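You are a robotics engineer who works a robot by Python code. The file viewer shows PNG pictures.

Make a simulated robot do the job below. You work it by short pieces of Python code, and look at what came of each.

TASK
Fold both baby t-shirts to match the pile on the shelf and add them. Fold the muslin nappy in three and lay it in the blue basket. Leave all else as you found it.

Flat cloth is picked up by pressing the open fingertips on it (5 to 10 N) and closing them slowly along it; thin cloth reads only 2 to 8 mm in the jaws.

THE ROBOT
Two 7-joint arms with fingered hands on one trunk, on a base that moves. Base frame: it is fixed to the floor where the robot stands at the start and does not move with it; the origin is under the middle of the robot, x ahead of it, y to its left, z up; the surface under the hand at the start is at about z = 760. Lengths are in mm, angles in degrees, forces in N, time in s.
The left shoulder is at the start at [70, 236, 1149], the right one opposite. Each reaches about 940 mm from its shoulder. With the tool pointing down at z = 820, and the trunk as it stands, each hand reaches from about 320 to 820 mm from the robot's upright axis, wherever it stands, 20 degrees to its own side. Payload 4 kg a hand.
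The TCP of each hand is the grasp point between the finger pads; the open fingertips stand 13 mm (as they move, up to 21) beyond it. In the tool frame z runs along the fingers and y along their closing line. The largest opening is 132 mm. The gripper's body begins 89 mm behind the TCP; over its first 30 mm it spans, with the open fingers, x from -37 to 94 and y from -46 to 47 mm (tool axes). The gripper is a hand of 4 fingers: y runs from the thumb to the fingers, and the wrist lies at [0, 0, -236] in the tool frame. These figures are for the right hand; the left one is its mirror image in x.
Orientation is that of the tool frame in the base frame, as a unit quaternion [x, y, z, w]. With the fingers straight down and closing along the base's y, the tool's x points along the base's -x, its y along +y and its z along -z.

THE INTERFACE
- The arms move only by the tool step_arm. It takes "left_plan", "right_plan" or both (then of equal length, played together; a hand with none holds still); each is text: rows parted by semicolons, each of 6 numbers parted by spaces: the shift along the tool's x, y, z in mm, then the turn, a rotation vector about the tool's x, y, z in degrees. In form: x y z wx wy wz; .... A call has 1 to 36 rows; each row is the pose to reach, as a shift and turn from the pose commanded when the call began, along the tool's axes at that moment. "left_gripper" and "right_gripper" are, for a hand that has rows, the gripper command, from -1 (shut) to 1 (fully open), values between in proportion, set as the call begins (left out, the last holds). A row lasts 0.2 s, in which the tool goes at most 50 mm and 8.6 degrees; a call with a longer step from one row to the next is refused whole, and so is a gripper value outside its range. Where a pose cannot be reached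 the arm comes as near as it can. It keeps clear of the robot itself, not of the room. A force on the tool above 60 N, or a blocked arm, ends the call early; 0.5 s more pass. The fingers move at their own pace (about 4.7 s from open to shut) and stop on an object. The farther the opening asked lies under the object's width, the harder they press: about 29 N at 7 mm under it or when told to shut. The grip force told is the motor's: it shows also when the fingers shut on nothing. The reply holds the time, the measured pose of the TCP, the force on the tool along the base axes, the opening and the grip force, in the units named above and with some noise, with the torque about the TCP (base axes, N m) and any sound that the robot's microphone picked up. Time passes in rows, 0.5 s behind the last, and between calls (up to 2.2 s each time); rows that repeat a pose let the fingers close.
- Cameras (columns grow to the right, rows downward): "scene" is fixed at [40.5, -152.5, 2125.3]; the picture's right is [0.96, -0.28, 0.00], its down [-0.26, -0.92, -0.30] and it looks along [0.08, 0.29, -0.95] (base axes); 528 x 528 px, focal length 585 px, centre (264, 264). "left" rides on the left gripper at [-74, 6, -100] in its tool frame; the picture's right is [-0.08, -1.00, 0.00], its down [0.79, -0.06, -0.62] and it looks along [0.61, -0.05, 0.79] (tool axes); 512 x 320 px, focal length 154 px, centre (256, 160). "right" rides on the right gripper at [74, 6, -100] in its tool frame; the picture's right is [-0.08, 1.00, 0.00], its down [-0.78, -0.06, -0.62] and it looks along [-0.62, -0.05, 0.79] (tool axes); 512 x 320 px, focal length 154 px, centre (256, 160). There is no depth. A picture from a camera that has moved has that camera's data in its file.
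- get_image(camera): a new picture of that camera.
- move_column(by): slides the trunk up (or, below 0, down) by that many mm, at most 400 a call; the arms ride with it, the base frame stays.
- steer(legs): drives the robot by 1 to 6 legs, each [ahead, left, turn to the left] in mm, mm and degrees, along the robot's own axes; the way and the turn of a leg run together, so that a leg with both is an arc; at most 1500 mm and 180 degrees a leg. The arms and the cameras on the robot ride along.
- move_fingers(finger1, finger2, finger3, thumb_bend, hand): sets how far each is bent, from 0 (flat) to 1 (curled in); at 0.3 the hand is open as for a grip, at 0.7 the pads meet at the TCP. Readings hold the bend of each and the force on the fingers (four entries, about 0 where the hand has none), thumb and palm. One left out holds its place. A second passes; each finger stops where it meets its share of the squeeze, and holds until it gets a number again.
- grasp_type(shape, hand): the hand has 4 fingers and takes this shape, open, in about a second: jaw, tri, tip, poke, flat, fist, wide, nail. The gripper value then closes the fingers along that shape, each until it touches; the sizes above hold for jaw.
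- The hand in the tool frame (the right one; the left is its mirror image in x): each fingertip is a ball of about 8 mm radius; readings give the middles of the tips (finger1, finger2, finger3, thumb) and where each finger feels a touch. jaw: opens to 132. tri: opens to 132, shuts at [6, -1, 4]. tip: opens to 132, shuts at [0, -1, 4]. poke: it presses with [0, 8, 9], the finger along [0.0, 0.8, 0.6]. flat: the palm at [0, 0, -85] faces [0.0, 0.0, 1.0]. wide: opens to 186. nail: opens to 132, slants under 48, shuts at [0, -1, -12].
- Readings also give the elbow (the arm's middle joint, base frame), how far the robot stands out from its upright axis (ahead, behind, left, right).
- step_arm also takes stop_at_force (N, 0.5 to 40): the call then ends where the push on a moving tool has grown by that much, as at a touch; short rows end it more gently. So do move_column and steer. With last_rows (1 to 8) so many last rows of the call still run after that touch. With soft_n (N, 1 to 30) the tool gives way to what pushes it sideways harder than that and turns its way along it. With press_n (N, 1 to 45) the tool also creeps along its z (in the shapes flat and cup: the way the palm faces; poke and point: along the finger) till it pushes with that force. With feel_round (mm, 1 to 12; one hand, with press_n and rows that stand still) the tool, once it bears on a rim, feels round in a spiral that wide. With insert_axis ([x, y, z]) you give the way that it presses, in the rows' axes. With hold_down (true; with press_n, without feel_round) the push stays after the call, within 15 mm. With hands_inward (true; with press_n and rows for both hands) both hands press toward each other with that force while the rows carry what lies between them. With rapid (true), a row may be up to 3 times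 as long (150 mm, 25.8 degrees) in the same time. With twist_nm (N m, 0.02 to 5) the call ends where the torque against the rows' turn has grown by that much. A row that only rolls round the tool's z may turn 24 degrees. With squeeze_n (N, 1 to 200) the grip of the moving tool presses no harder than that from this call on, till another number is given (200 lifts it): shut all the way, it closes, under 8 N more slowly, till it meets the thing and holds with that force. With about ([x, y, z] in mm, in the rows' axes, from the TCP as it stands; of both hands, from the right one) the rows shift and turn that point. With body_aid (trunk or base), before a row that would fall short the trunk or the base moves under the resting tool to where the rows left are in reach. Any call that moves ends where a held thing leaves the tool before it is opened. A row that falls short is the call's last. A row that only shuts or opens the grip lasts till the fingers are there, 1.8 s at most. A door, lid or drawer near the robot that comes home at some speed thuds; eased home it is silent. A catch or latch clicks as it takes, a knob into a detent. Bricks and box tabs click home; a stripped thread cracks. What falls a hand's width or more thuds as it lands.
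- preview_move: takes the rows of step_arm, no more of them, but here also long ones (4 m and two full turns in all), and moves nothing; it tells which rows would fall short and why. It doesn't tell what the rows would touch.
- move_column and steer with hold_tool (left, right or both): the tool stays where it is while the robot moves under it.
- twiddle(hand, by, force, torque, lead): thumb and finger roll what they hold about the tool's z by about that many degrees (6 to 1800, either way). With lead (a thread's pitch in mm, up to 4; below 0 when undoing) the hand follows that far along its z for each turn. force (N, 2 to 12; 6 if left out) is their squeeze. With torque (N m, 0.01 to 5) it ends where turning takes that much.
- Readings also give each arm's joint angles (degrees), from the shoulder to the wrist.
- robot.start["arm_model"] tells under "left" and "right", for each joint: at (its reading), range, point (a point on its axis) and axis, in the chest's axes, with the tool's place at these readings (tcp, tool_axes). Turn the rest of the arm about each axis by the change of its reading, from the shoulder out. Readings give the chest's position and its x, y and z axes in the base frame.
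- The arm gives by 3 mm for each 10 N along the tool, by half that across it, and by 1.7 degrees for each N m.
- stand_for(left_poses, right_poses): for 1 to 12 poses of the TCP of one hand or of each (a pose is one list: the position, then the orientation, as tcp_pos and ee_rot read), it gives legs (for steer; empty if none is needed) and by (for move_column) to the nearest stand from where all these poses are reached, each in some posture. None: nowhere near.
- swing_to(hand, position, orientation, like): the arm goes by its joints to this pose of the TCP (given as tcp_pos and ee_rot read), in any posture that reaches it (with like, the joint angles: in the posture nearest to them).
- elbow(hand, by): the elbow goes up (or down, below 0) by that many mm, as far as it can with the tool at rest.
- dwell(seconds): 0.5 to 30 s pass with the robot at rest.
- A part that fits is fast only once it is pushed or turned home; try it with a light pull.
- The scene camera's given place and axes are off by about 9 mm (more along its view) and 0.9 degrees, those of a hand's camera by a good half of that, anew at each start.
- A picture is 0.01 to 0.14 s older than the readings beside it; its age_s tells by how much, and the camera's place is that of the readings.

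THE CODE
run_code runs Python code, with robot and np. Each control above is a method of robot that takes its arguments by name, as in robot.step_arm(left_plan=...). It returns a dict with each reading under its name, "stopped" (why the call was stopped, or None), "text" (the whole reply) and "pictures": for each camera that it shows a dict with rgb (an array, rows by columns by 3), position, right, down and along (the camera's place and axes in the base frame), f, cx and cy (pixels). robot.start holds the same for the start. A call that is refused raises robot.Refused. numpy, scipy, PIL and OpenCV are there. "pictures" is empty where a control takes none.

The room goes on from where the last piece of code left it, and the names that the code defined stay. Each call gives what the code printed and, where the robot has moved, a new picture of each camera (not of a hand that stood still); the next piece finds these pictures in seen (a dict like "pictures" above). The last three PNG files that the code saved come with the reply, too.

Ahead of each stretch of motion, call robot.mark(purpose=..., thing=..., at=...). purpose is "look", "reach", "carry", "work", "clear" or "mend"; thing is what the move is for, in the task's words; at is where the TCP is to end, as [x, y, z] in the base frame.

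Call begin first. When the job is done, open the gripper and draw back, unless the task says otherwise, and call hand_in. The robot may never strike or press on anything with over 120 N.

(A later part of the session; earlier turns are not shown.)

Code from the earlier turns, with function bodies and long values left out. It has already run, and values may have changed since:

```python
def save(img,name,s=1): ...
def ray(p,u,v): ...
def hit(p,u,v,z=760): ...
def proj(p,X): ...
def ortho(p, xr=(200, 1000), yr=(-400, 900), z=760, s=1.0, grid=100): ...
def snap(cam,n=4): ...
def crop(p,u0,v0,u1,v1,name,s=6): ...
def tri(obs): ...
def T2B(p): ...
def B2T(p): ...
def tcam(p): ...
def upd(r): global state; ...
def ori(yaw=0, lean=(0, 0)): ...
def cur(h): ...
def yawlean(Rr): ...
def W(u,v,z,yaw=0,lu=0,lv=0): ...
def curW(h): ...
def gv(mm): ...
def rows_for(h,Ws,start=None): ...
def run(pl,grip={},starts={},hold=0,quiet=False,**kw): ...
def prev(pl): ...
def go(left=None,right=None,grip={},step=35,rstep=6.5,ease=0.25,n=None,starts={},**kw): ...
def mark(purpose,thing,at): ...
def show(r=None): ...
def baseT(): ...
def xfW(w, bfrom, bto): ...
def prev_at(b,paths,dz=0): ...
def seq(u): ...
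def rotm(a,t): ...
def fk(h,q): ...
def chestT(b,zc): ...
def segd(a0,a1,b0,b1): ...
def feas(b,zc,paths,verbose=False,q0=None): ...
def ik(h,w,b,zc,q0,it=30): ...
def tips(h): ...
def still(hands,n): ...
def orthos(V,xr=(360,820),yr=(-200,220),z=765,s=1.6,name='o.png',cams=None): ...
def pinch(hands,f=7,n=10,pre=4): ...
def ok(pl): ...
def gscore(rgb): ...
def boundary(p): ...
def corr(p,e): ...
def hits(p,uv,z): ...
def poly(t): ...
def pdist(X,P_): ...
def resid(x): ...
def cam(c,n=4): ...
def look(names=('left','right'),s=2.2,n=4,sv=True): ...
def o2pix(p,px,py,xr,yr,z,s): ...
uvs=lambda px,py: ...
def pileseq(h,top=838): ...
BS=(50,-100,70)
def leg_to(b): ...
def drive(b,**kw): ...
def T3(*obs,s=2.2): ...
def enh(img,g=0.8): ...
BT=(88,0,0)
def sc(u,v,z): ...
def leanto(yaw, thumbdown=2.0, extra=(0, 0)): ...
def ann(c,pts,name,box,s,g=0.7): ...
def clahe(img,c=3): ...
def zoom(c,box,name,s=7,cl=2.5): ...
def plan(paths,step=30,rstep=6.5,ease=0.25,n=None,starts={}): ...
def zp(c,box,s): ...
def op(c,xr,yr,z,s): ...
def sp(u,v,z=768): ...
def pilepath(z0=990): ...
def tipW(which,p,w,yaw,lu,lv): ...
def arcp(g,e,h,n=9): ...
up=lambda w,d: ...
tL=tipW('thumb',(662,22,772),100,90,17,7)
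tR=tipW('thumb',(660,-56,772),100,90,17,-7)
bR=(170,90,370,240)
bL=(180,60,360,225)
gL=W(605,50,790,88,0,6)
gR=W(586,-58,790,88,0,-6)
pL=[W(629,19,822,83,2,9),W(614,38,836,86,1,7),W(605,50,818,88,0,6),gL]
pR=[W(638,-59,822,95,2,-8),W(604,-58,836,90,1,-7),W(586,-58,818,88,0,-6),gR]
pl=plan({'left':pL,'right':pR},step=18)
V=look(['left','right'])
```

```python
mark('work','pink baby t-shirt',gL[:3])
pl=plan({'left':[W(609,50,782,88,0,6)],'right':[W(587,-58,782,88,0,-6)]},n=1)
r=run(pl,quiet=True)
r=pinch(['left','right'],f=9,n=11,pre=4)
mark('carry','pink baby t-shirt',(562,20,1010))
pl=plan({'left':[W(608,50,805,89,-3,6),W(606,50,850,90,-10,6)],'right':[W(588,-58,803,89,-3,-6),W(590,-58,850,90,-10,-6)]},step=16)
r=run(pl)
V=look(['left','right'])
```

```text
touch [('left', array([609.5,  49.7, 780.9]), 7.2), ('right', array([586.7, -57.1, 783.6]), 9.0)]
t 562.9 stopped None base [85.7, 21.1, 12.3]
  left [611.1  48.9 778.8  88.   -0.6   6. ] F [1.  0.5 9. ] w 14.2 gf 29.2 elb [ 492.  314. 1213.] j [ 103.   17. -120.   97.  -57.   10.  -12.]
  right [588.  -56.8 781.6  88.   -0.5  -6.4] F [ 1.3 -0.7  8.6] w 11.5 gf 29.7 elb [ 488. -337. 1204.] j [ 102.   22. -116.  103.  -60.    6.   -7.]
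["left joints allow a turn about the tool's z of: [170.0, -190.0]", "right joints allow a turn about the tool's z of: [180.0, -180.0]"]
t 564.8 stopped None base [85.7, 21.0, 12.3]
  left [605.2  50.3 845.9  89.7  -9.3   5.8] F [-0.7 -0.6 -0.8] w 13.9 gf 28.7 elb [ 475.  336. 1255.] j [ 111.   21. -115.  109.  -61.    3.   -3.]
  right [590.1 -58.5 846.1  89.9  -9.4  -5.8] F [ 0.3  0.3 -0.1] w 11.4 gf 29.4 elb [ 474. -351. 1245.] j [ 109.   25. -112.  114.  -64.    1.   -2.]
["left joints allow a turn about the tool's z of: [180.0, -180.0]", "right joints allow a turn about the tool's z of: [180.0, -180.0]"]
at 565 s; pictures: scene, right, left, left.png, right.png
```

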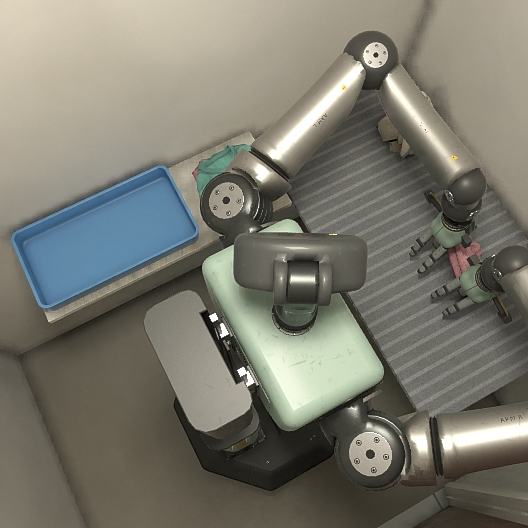

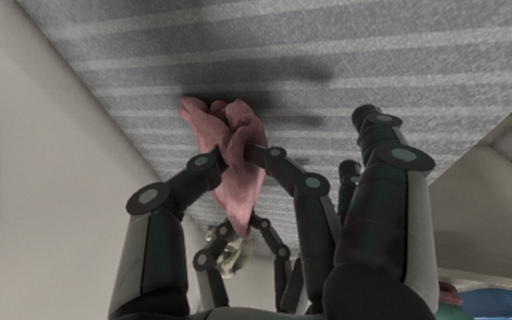

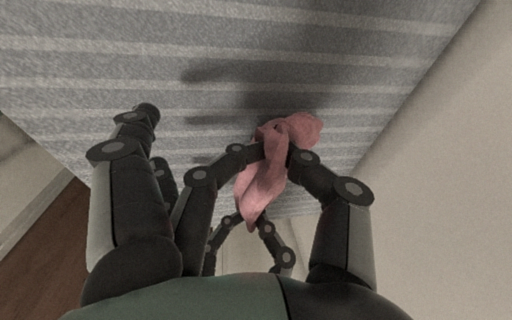

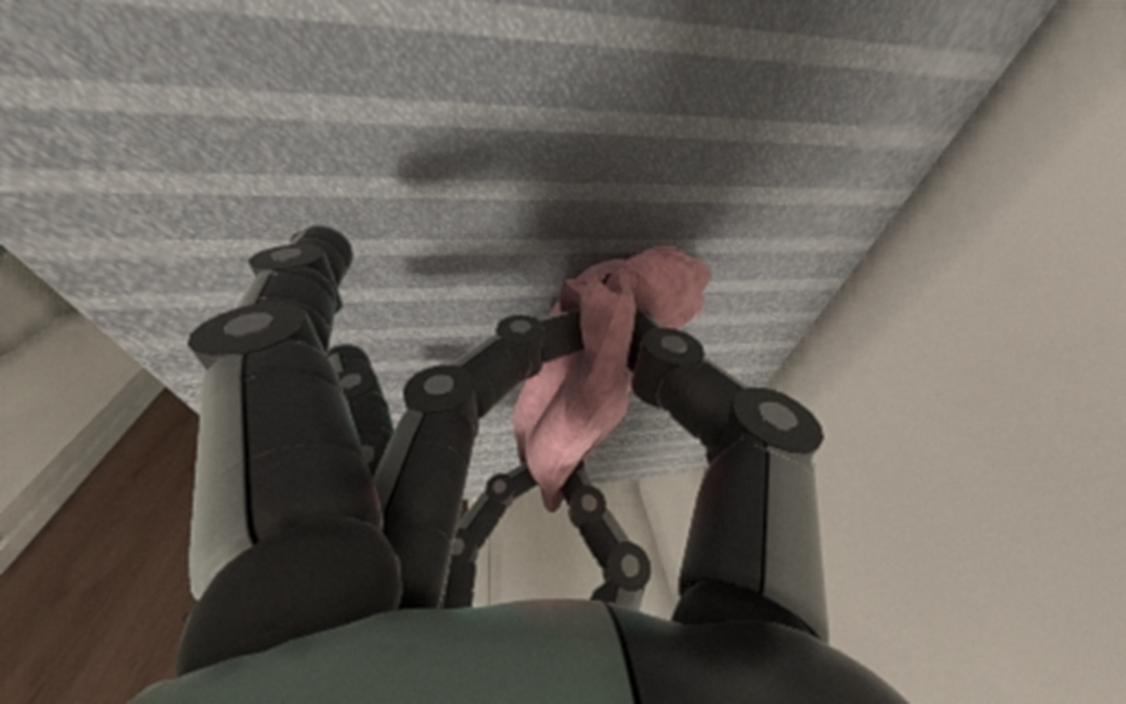

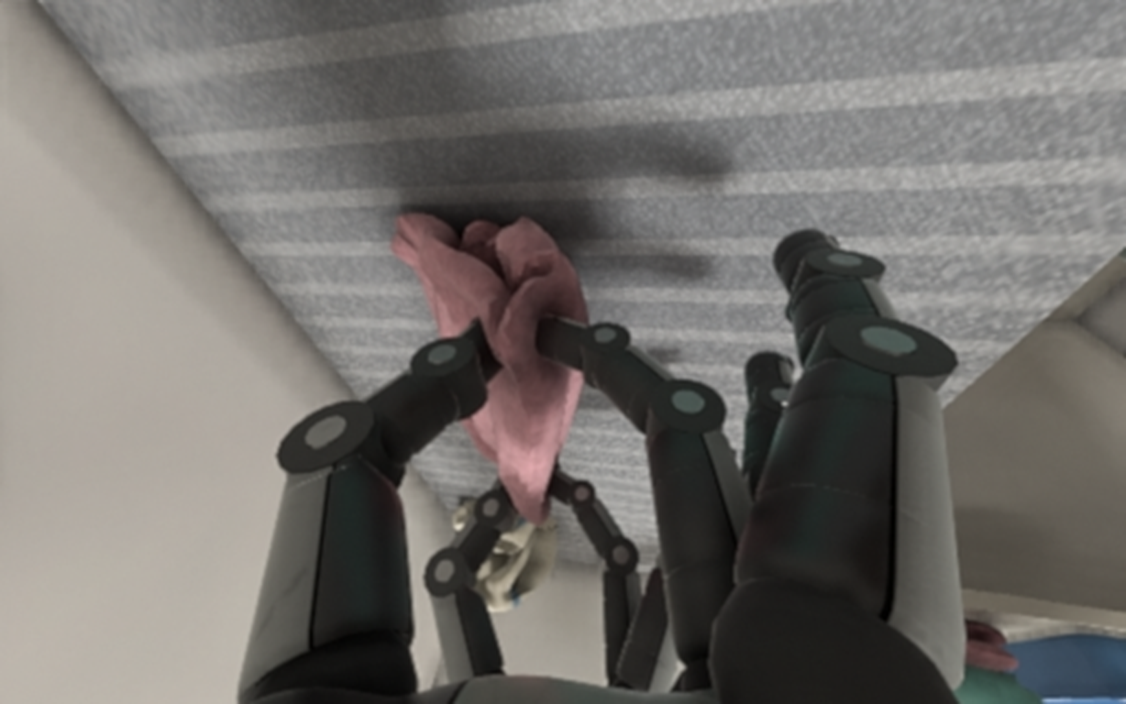

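```python
sL=W(179,412,1035,180,-6,-12); sR=W(287,400,1035,180,6,-12)
cL,cR=xfW(sL,BS,BT),xfW(sR,BS,BT); print(cL,cR)
lay=[(412,1035),(455,1030),(472,1005),(462,975),(435,945),(405,920),(383,905)]
LL=[W(179,v+6,z,180,-6,-12) for v,z in lay]; LR=[W(287,v-6,z,180,6,-12) for v,z in lay]
print(feas(BS,1148.5,{'left':LL,'right':LR},verbose=True))
cl,cr=curW('left'),curW('right')
pl=plan({'left':[W(607,48,910,94,-11,6),cL],'right':[W(600,-60,910,94,-11,-6),cR]},step=26)
if ok(pl): r=run(pl)
V=look(['left','right'])
```

```text
[ 613.2   53.9 1035.   110.   -13.3    1.5] [ 638.9  -51.7 1035.   110.    -9.2   -9.7]
0 left [ 140.   16. -121.  106.  -60.   29.   18.] err 0.0 0.0 marg 24.0 j 5 elb [-133.  286. 1400.] wr [ 154.  369. 1265.]
0 right [ 134.   20. -120.   99.  -58.   32.  -28.] err 0.0 0.0 marg 26.0 j 5 elb [ 468.   87. 1373.] wr [ 311.  357. 1265.]
   arm dist 128
1 left [ 137.   15. -123.   98.  -61.   29.   11.] err 0.0 0.0 marg 23.0 j 5 elb [-126.  299. 1386.] wr [ 154.  412. 1260.]
1 right [ 131.   15. -121.   88.  -58.   34.  -32.] err 0.0 0.0 marg 26.0 j 3 elb [ 445.  115. 1362.] wr [ 311.  400. 1260.]
   arm dist 128
2 left [ 133.   16. -124.   96.  -61.   26.    9.] err 0.0 0.0 marg 23.0 j 3 elb [-122.  315. 1367.] wr [ 154.  429. 1235.]
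2 right [ 127.   13. -121.   85.  -58.   32.  -34.] err 0.0 0.0 marg 26.0 j 3 elb [ 441.  133. 1343.] wr [ 311.  417. 1235.]
   arm dist 128
3 left [ 130.   16. -123.   99.  -60.   21.   12.] err 0.0 0.0 marg 24.0 j 3 elb [-123.  326. 1354.] wr [ 154.  419. 1205.]
3 right [ 124.   15. -120.   89.  -57.   27.  -32.] err 0.0 0.0 marg 27.0 j 3 elb [ 455.  135. 1329.] wr [ 311.  407. 1205.]
   arm dist 128
4 left [ 128.   17. -122.  105.  -59.   16.   17.] err 0.0 0.0 marg 25.0 j 5 elb [-122.  333. 1343.] wr [ 154.  392. 1175.]
4 right [ 122.   19. -119.   97.  -56.   21.  -30.] err 0.0 0.0 marg 28.0 j 5 elb [ 476.  129. 1316.] wr [ 311.  380. 1175.]
   arm dist 128
5 left [ 126.   16. -121.  111.  -58.   12.   22.] err 0.0 0.0 marg 26.0 j 5 elb [-117.  337. 1336.] wr [ 154.  362. 1150.]
5 right [ 121.   22. -119.  104.  -56.   16.  -27.] err 0.0 0.0 marg 28.0 j 5 elb [ 496.  121. 1305.] wr [ 311.  350. 1150.]
   arm dist 128
6 left [ 125.   15. -121.  114.  -58.    9.   26.] err 0.0 0.0 marg 26.0 j 5 elb [-111.  339. 1332.] wr [ 154.  340. 1135.]
6 right [ 120.   25. -118.  109.  -56.   12.  -25.] err 0.0 0.0 marg 28.0 j 5 elb [ 508.  116. 1298.] wr [ 311.  328. 1135.]
   arm dist 128
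(np.float64(0.0), 23, 128)
t 567.6 stopped None base [85.7, 21.0, 12.3]
  left [ 613.2   53.3 1035.3  110.1  -13.3    1.7] F [-0.8 -0.3 -0.7] w 13.9 gf 29.4 elb [ 408.  320. 1377.] j [ 134.   18. -112.  106.  -69.   25.   17.]
  right [ 637.8  -51.  1034.7  110.1   -9.2   -9.5] F [0.1 0.1 0.1] w 11.4 gf 28.9 elb [ 429. -348. 1339.] j [ 127.   24. -106.  100.  -71.   26.  -31.]
["left joints allow a turn about the tool's z of: [200.0, -150.0]", "right joints allow a turn about the tool's z of: [200.0, -150.0]"]
at 568 s; pictures: scene, right, left, left.png, right.png
```

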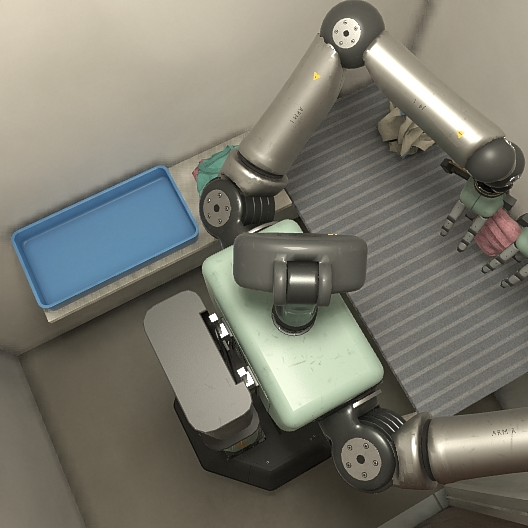

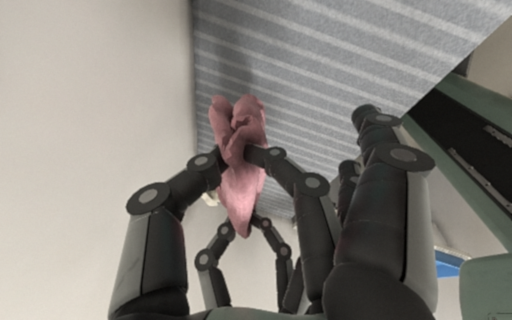

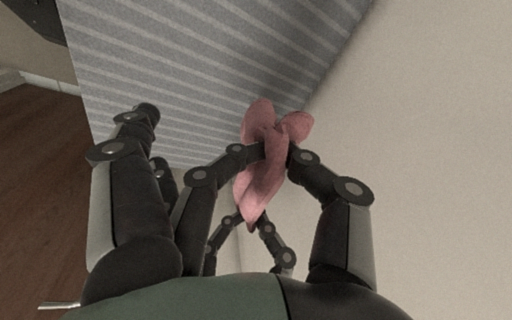

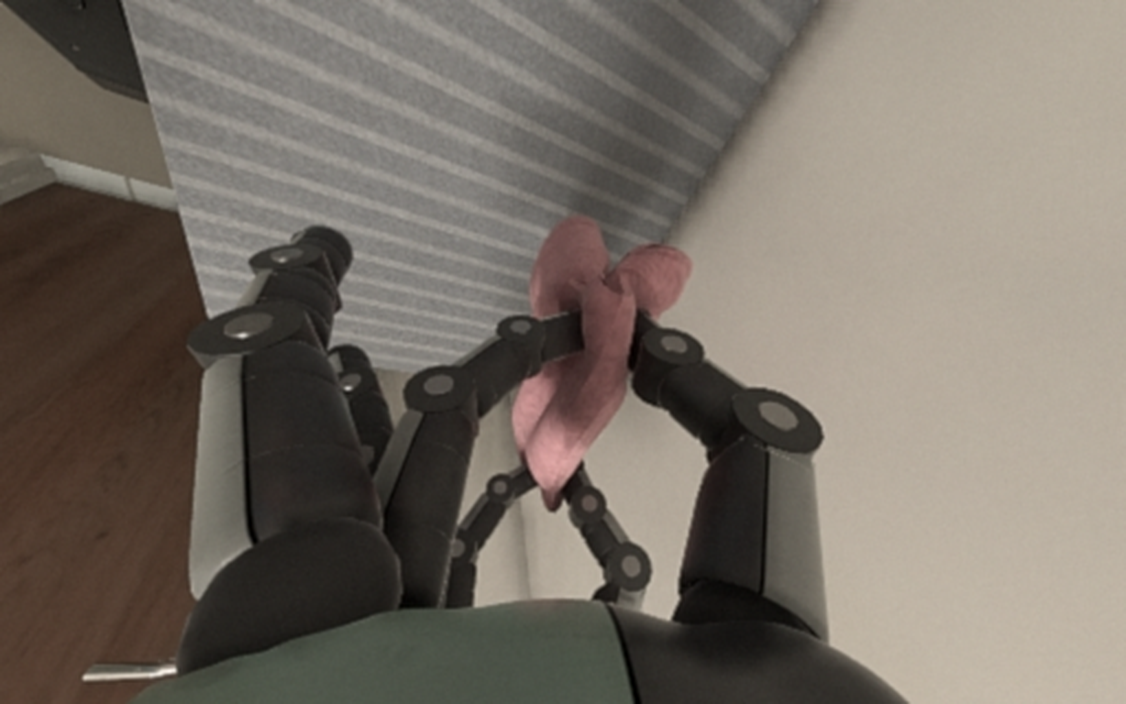

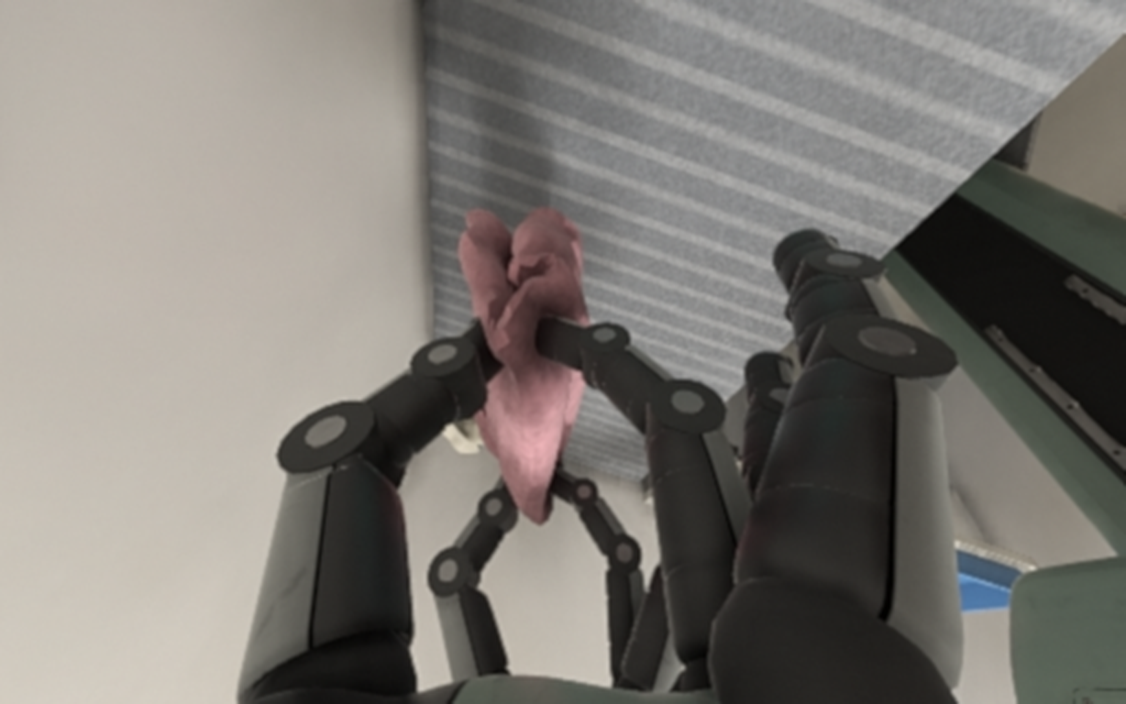

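```python
mark('carry','pink baby t-shirt',(179,412,1035))
r=drive(BS)
V=look(['scene','left','right'])
```

```text
t 571.6 stopped None base [70.9, -90.5, 82.6]
  left [ 179.6  410.1 1034.8  180.4   -6.1  -11.8] F [ 0.3 -0.8 -0.6] w 13.8 gf 28.8 elb [-141.  307. 1377.] j [ 134.   18. -112.  106.  -69.   25.   17.]
  right [ 286.5  398.  1035.   180.3    5.8  -11.8] F [0.2 0.2 0. ] w 10.9 gf 28.6 elb [ 495.  101. 1339.] j [ 127.   24. -106.  100.  -71.   26.  -31.]
base [  50.2 -103.4   70.4]
at 572 s; pictures: scene, right, left, scene.png, left.png, right.png
```

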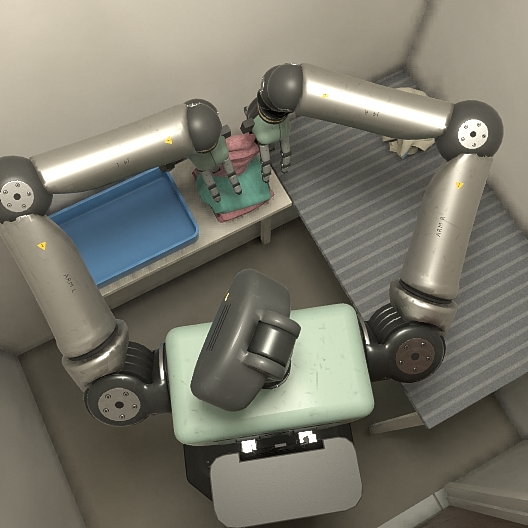

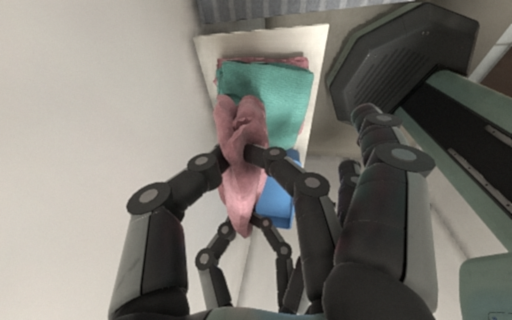

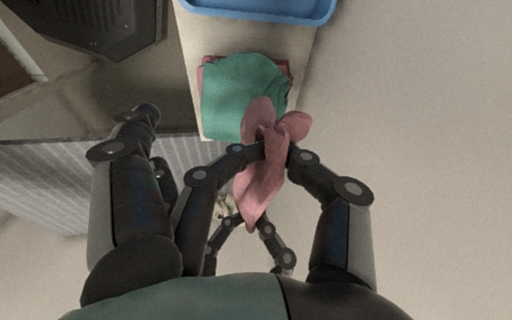

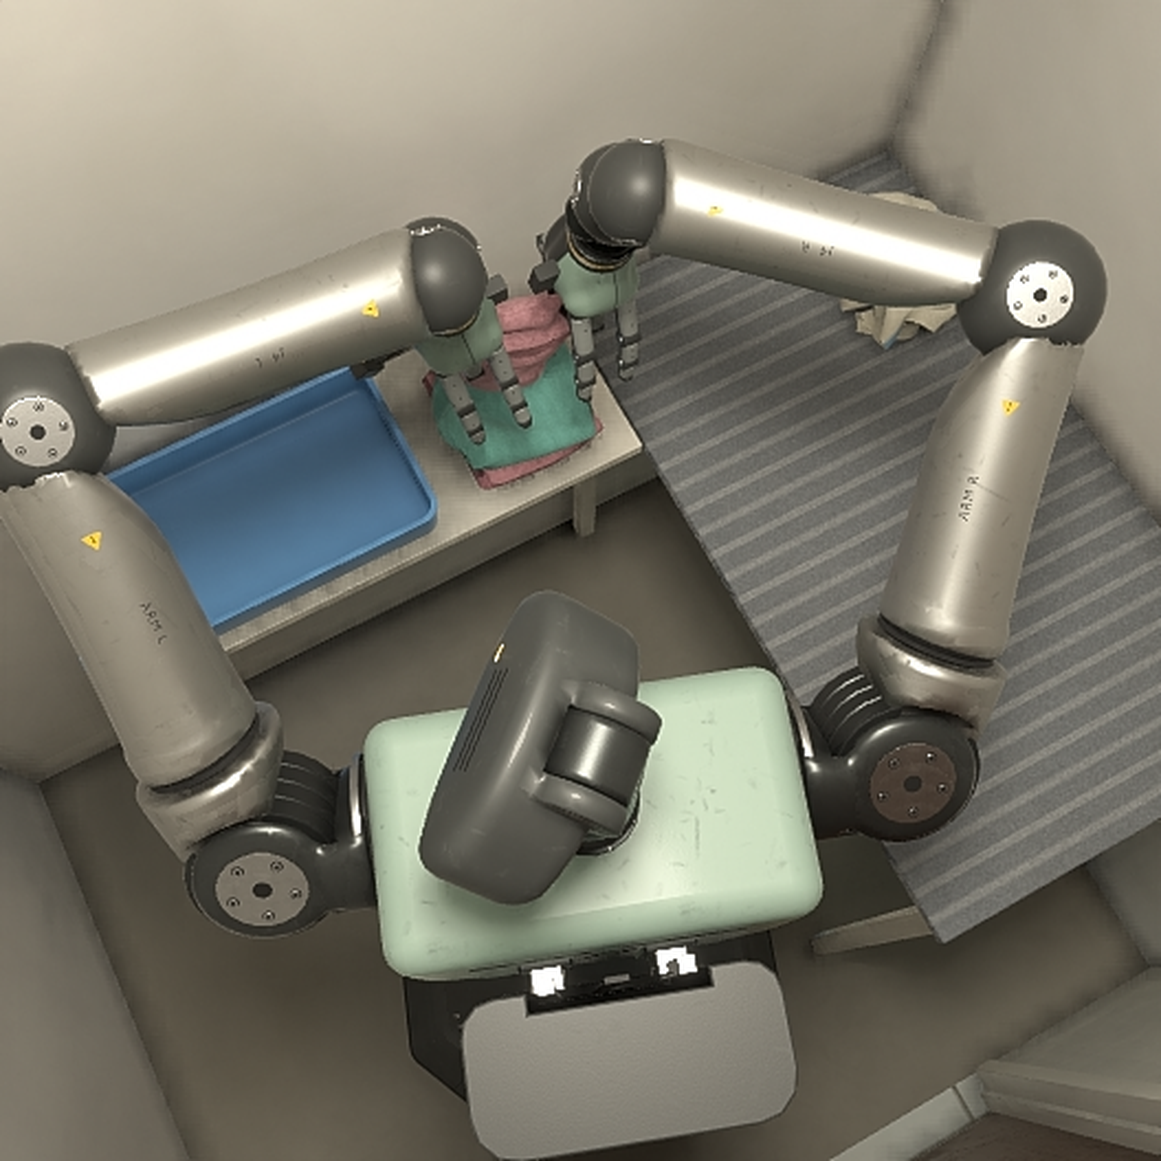

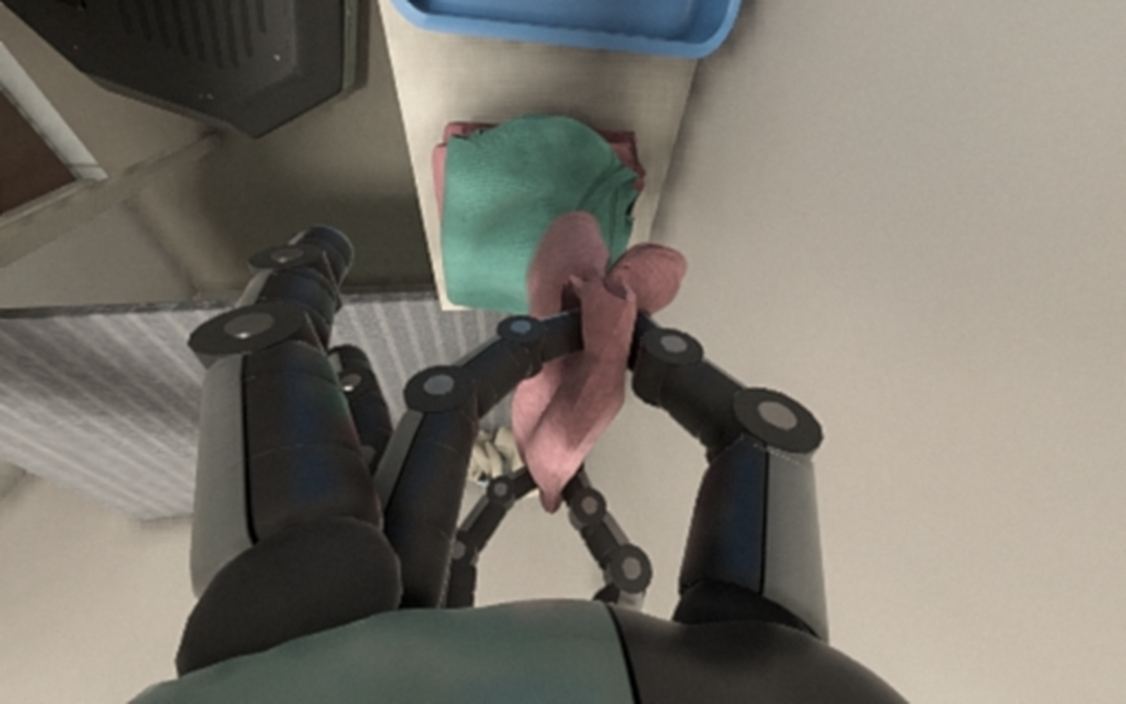

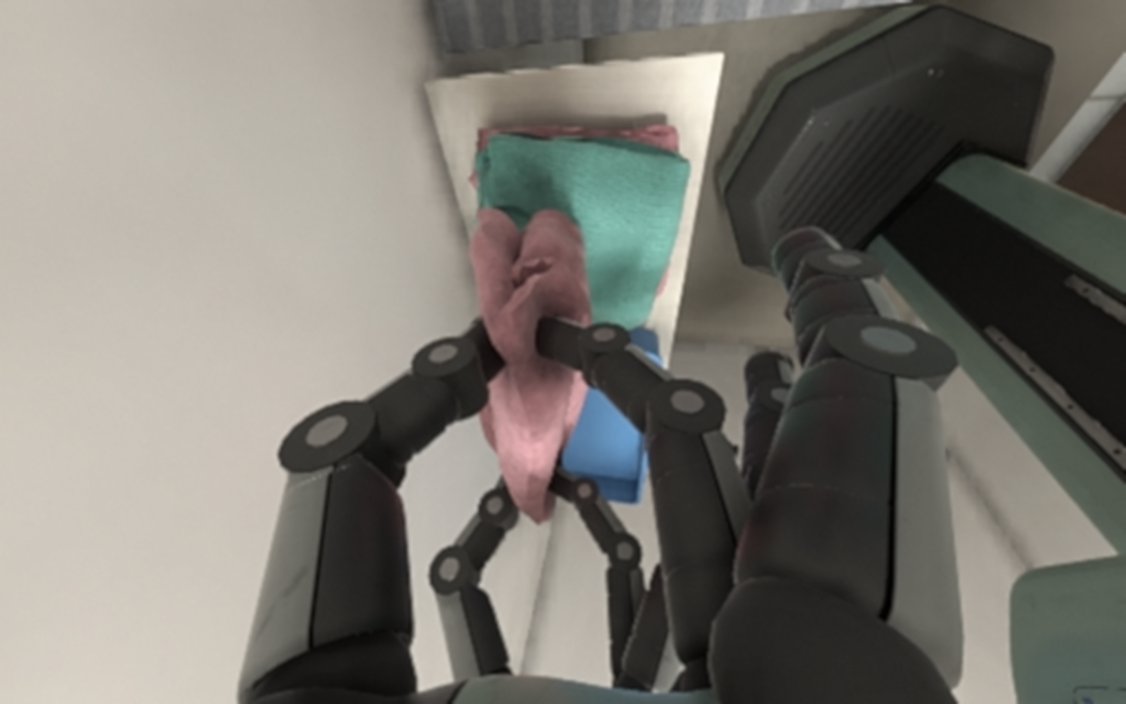

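```python
for nm,c,x,y in [('hemR','right',548,210),('hemL','left',580,213),('colR','right',490,210),('colL','left',672,255)]:
    print(nm,[hit(V[c],x/2.2,y/2.2,z) for z in (900,920,940,960)])
for nm,c,x,y in [('gfoldR','right',690,162),('gcolR','right',488,140),('gfoldL','left',447,142),('gcolL','left',640,178),('gleft','left',550,116)]:
    print(nm,hit(V[c],x/2.2,y/2.2,868))
print(tips('left'),tips('right'))
```

```text
hemR [array([274.2, 434.1, 900. ]), array([282.6, 428.3, 920. ]), array([291. , 422.5, 940. ]), array([299.4, 416.8, 960. ])]
hemL [array([192.1, 449.3, 900. ]), array([183.7, 443.5, 920. ]), array([175.2, 437.8, 940. ]), array([166.8, 432. , 960. ])]
colR [array([274.2, 475.3, 900. ]), array([282.6, 465.7, 920. ]), array([291. , 456.2, 940. ]), array([299.4, 446.6, 960. ])]
colL [array([225., 529., 900.]), array([213.6, 516.1, 920. ]), array([202.2, 503.2, 940. ]), array([190.8, 490.3, 960. ])]
gfoldR [291.4 345.8 868. ]
gcolR [308.6 479.9 868. ]
gfoldL [161.2 365.8 868. ]
gcolL [178.9 501.4 868. ]
gleft [143.9 430.8 868. ]
[[ 158.3  334.4 1012.8]
 [ 179.6  414.6 1035.5]
 [ 204.3  328.3 1018.9]
 [ 180.   436.1 1038.1]] [[ 307.9  322.9 1013.3]
 [ 286.   399.8 1032.4]
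 [ 263.3  319.8 1018.2]
 [ 286.8  419.2 1037.3]]
at 572 s; pictures: none, as the robot has not moved
```

```python
def PL(lay,lv=-12): 
    return {'left':[W(180,v+4,z,180,-6,lv) for v,z in lay],'right':[W(287,v-4,z,180,6,lv) for v,z in lay]}
mark('carry','pink baby t-shirt',(180,387,912))
pl=plan(PL([(445,1032),(457,1008),(446,983),(427,960)]),step=16)
if ok(pl): r=run(pl)
V=look(['scene','left','right'])
```

```text
t 575.3 stopped None base [70.9, -90.5, 82.5]
  left [179.5 431.1 960.1 179.8  -6.2 -12.2] F [ 0.1 -0.3 -0.5] w 13.8 gf 29.0 elb [-133.  335. 1340.] j [ 126.   18. -116.  107.  -64.   16.   17.]
  right [287.2 423.6 960.3 179.7   6.  -12. ] F [-0.3 -0.   0.1] w 10.9 gf 29.5 elb [ 496.  130. 1298.] j [ 118.   23. -109.   98.  -66.   18.  -32.]
["left joints allow a turn about the tool's z of: [200.0, -160.0]", "right joints allow a turn about the tool's z of: [210.0, -160.0]"]
at 575 s; pictures: scene, right, left, scene.png, left.png, right.png
```

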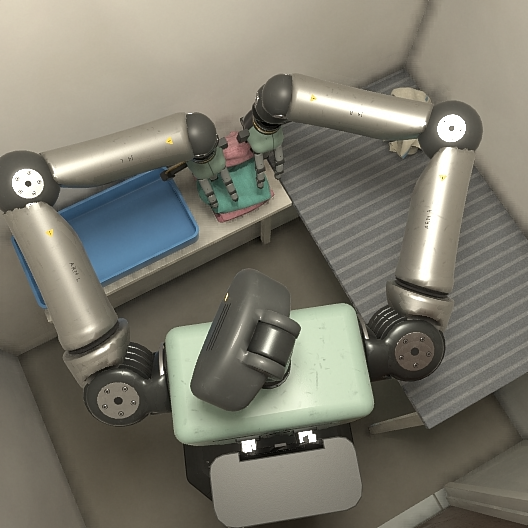

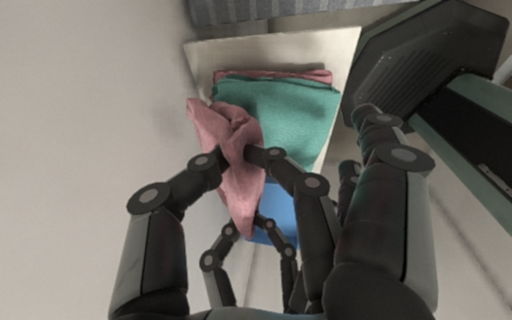

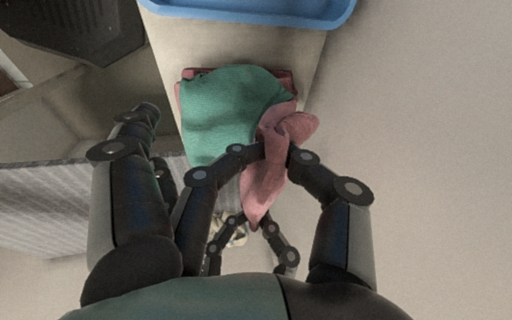

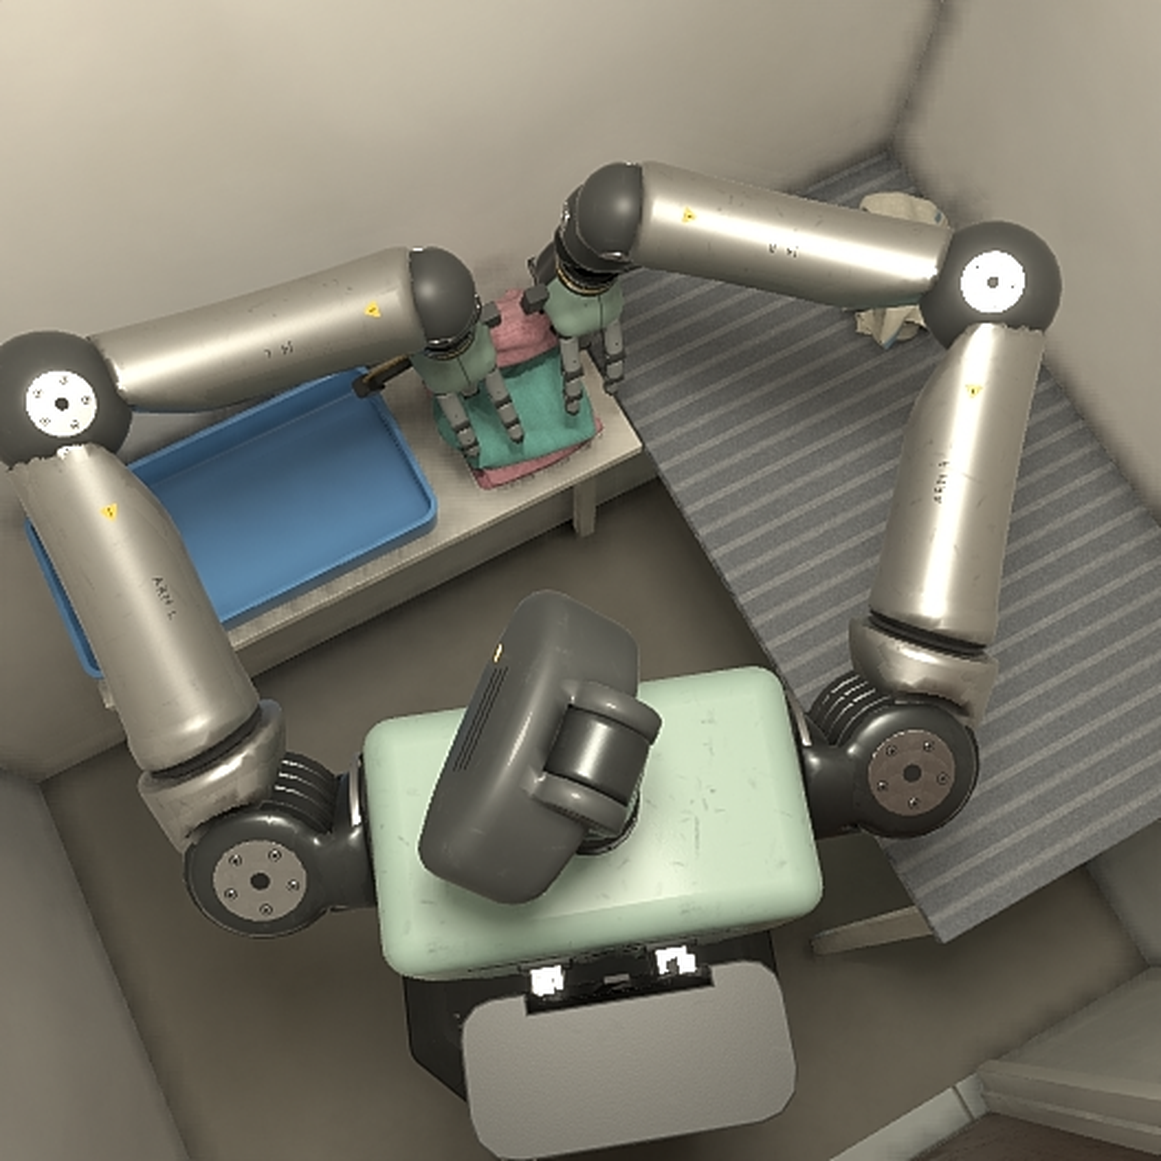

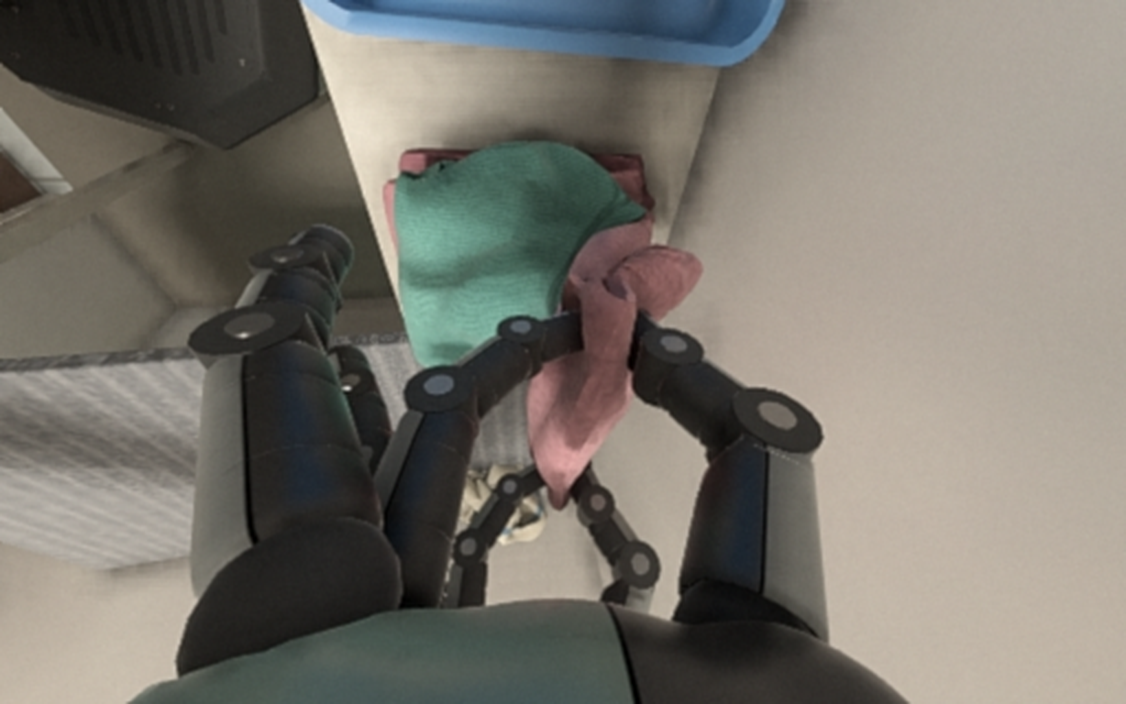

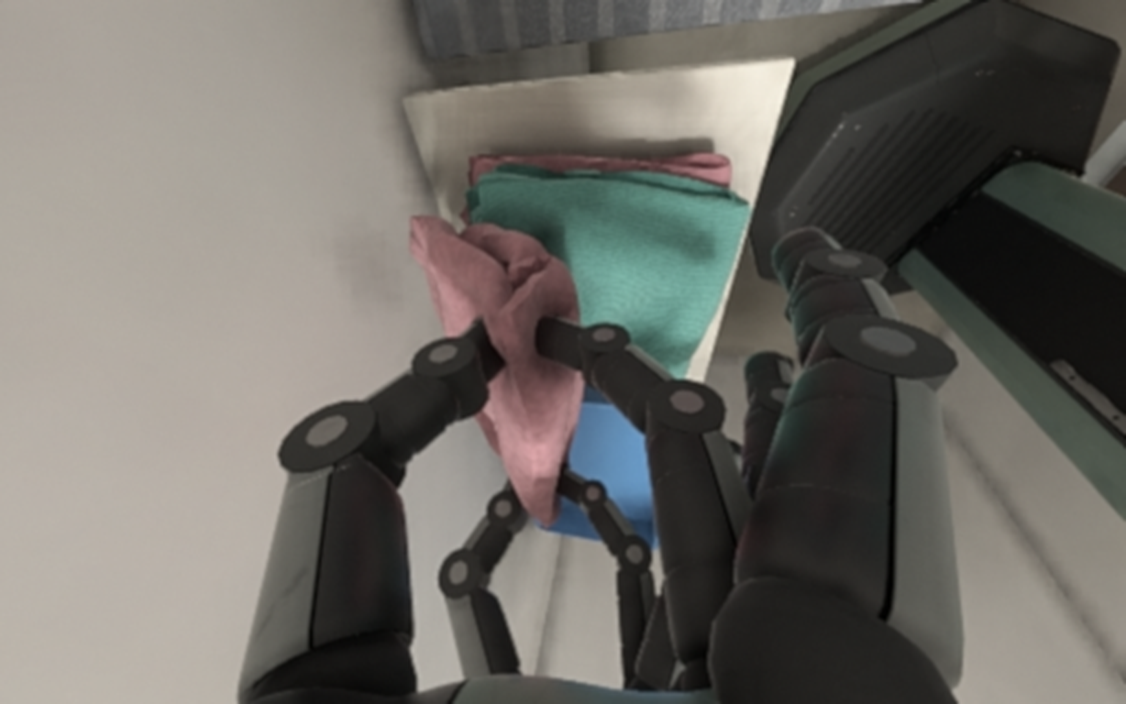

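```python
pl=plan(PL([(403,937),(382,914)]),step=14)
if ok(pl): r=run(pl)
V=look(['scene','left','right'])
print(tips('left'),tips('right'))
```

```text
t 577.3 stopped None base [70.9, -90.5, 82.5]
  left [180.1 386.1 913.7 180.2  -5.8 -11.6] F [ 0.1 -0.5 -0.5] w 13.8 gf 28.9 elb [-119.  345. 1320.] j [ 122.   17. -115.  114.  -64.    9.   25.]
  right [286.7 377.5 913.8 180.2   6.  -12. ] F [0.1 0.4 0.2] w 10.9 gf 29.1 elb [ 522.  117. 1280.] j [ 116.   28. -111.  110.  -63.   11.  -26.]
["left joints allow a turn about the tool's z of: [210.0, -150.0]", "right joints allow a turn about the tool's z of: [200.0, -160.0]"]
[[158.4 310.4 892. ]
 [180.  390.6 914.4]
 [203.8 302.8 898.3]
 [180.5 412.1 916.9]] [[307.8 302.4 891.9]
 [286.2 379.3 911.2]
 [263.3 299.3 896.9]
 [287.  398.7 916.1]]
at 578 s; pictures: scene, right, left, scene.png, left.png, right.png
```

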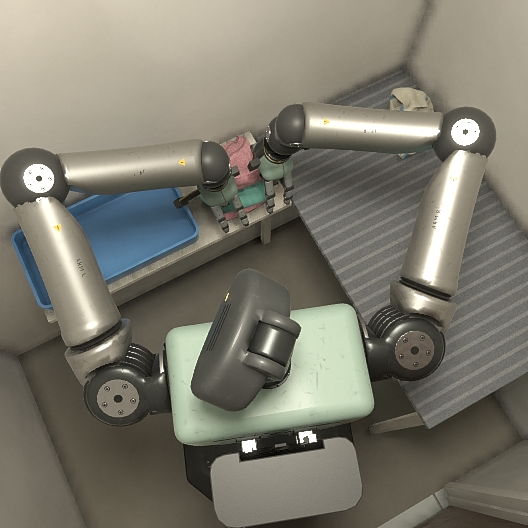

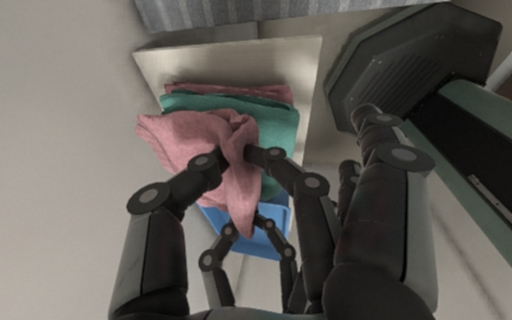

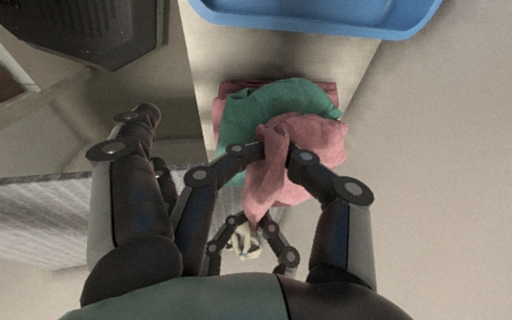

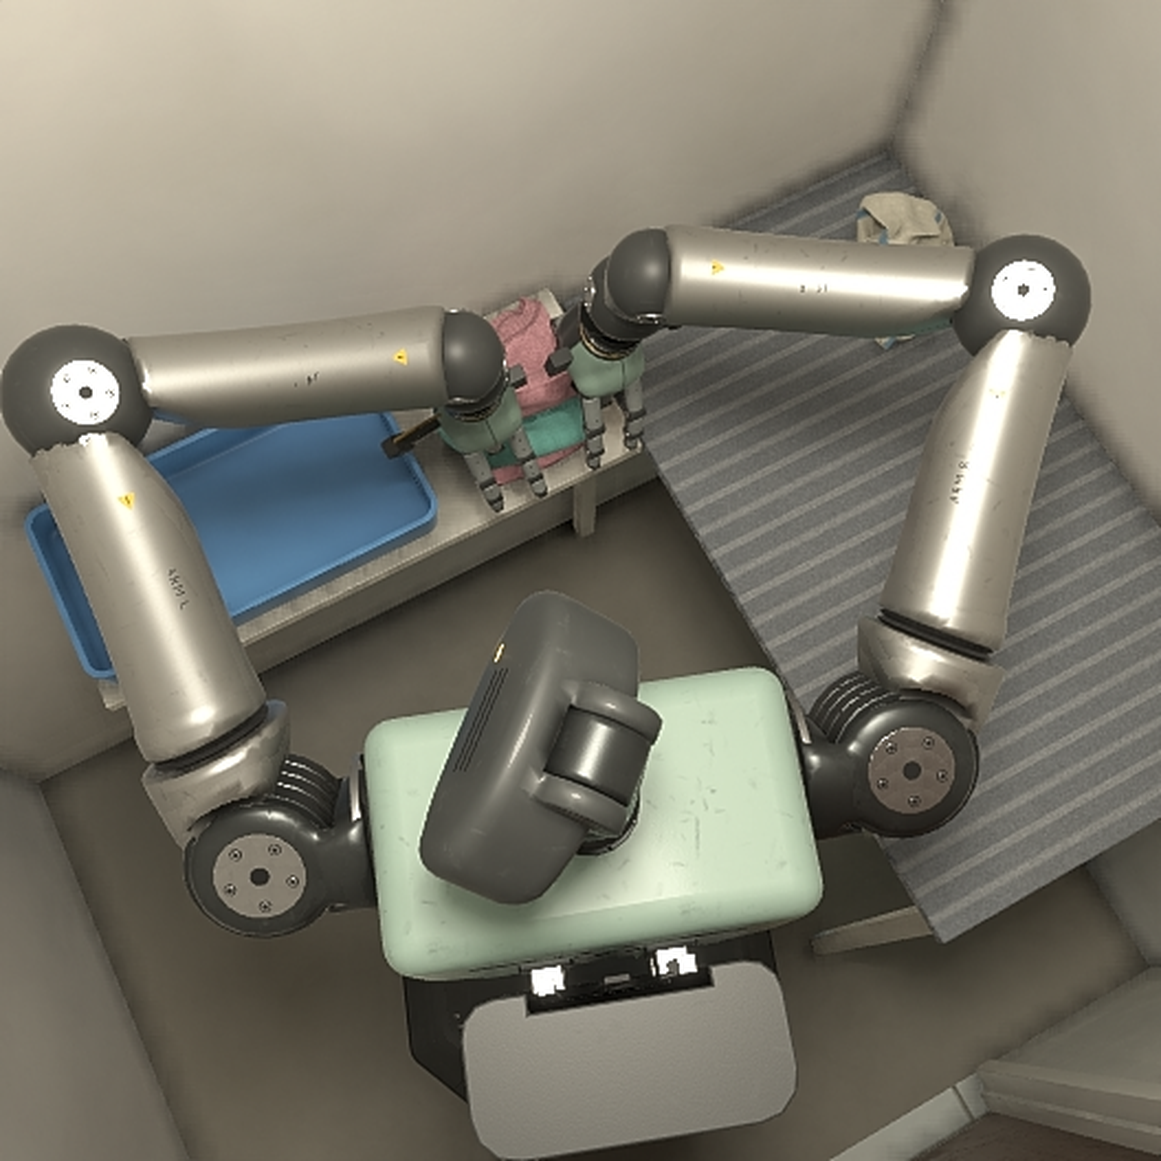

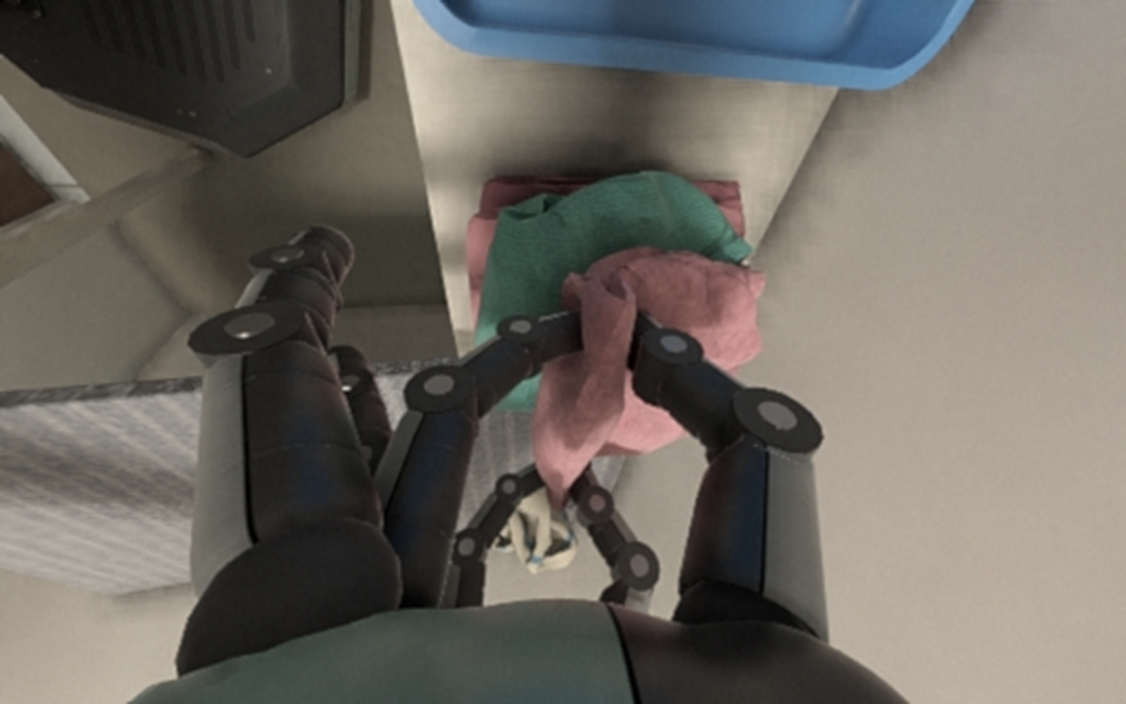

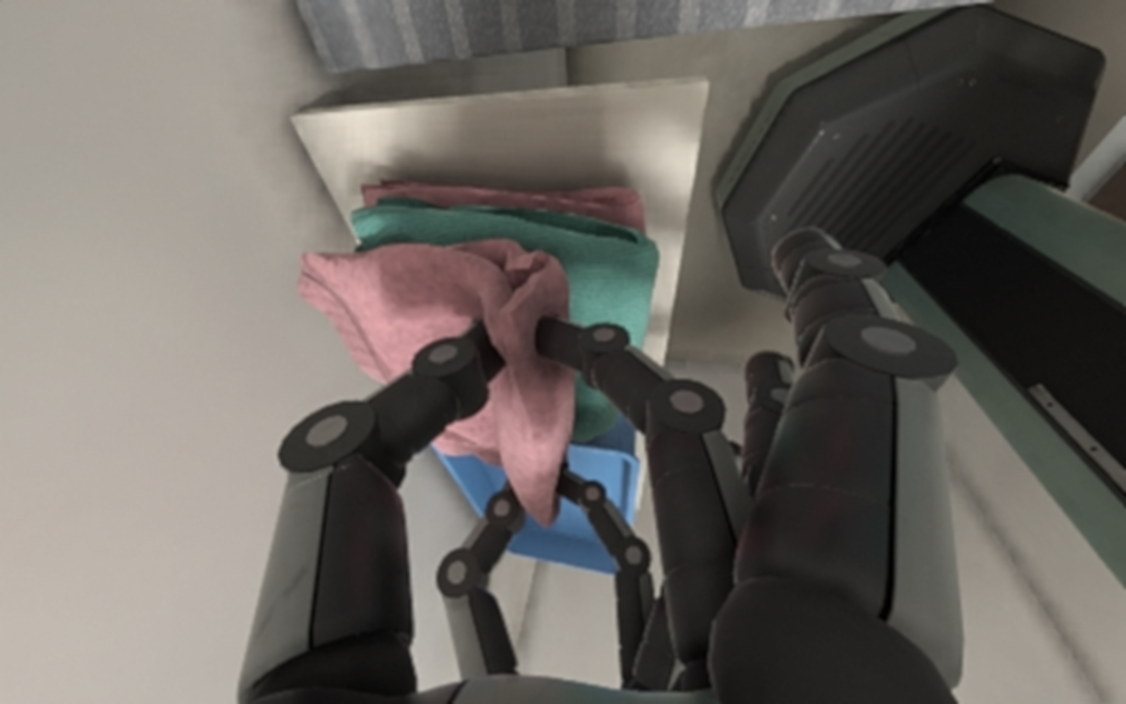

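```python
for nm,c,x,y in [('colR','right',302,275),('sideR','right',420,243),('foldR','right',565,275),('shL','left',763,275),('sideL','left',650,250),('foldL','left',565,285),('gfoldR','right',658,245),('gfoldL','left',497,212)]:
    print(nm,[hit(V[c],x/2.2,y/2.2,z) for z in (870,885,900)])
orthos(V,(120,350),(300,560),895,3.5,'o1.png',['scene'])
```

```text
colR [array([278.7, 528.9, 870. ]), array([289.2, 507.6, 885. ]), array([299.8, 486.3, 900. ])]
sideR [array([298.8, 448.7, 870. ]), array([306.9, 437. , 885. ]), array([315.1, 425.3, 900. ])]
foldR [array([284.8, 383.2, 870. ]), array([294.6, 379.3, 885. ]), array([304.4, 375.4, 900. ])]
shL [array([186.9, 502.3, 870. ]), array([176.9, 486.3, 885. ]), array([167. , 470.4, 900. ])]
sideL [array([171.4, 433.8, 870. ]), array([163.2, 425.6, 885. ]), array([155.1, 417.4, 900. ])]
foldL [array([188.7, 395.6, 870. ]), array([178.6, 391.7, 885. ]), array([168.4, 387.9, 900. ])]
gfoldR [array([299.8, 345.1, 870. ]), array([307.8, 345.8, 885. ]), array([315.9, 346.5, 900. ])]
gfoldL [array([154.5, 365.8, 870. ]), array([148.2, 365.4, 885. ]), array([142. , 364.9, 900. ])]
at 578 s; pictures: o1.png
```

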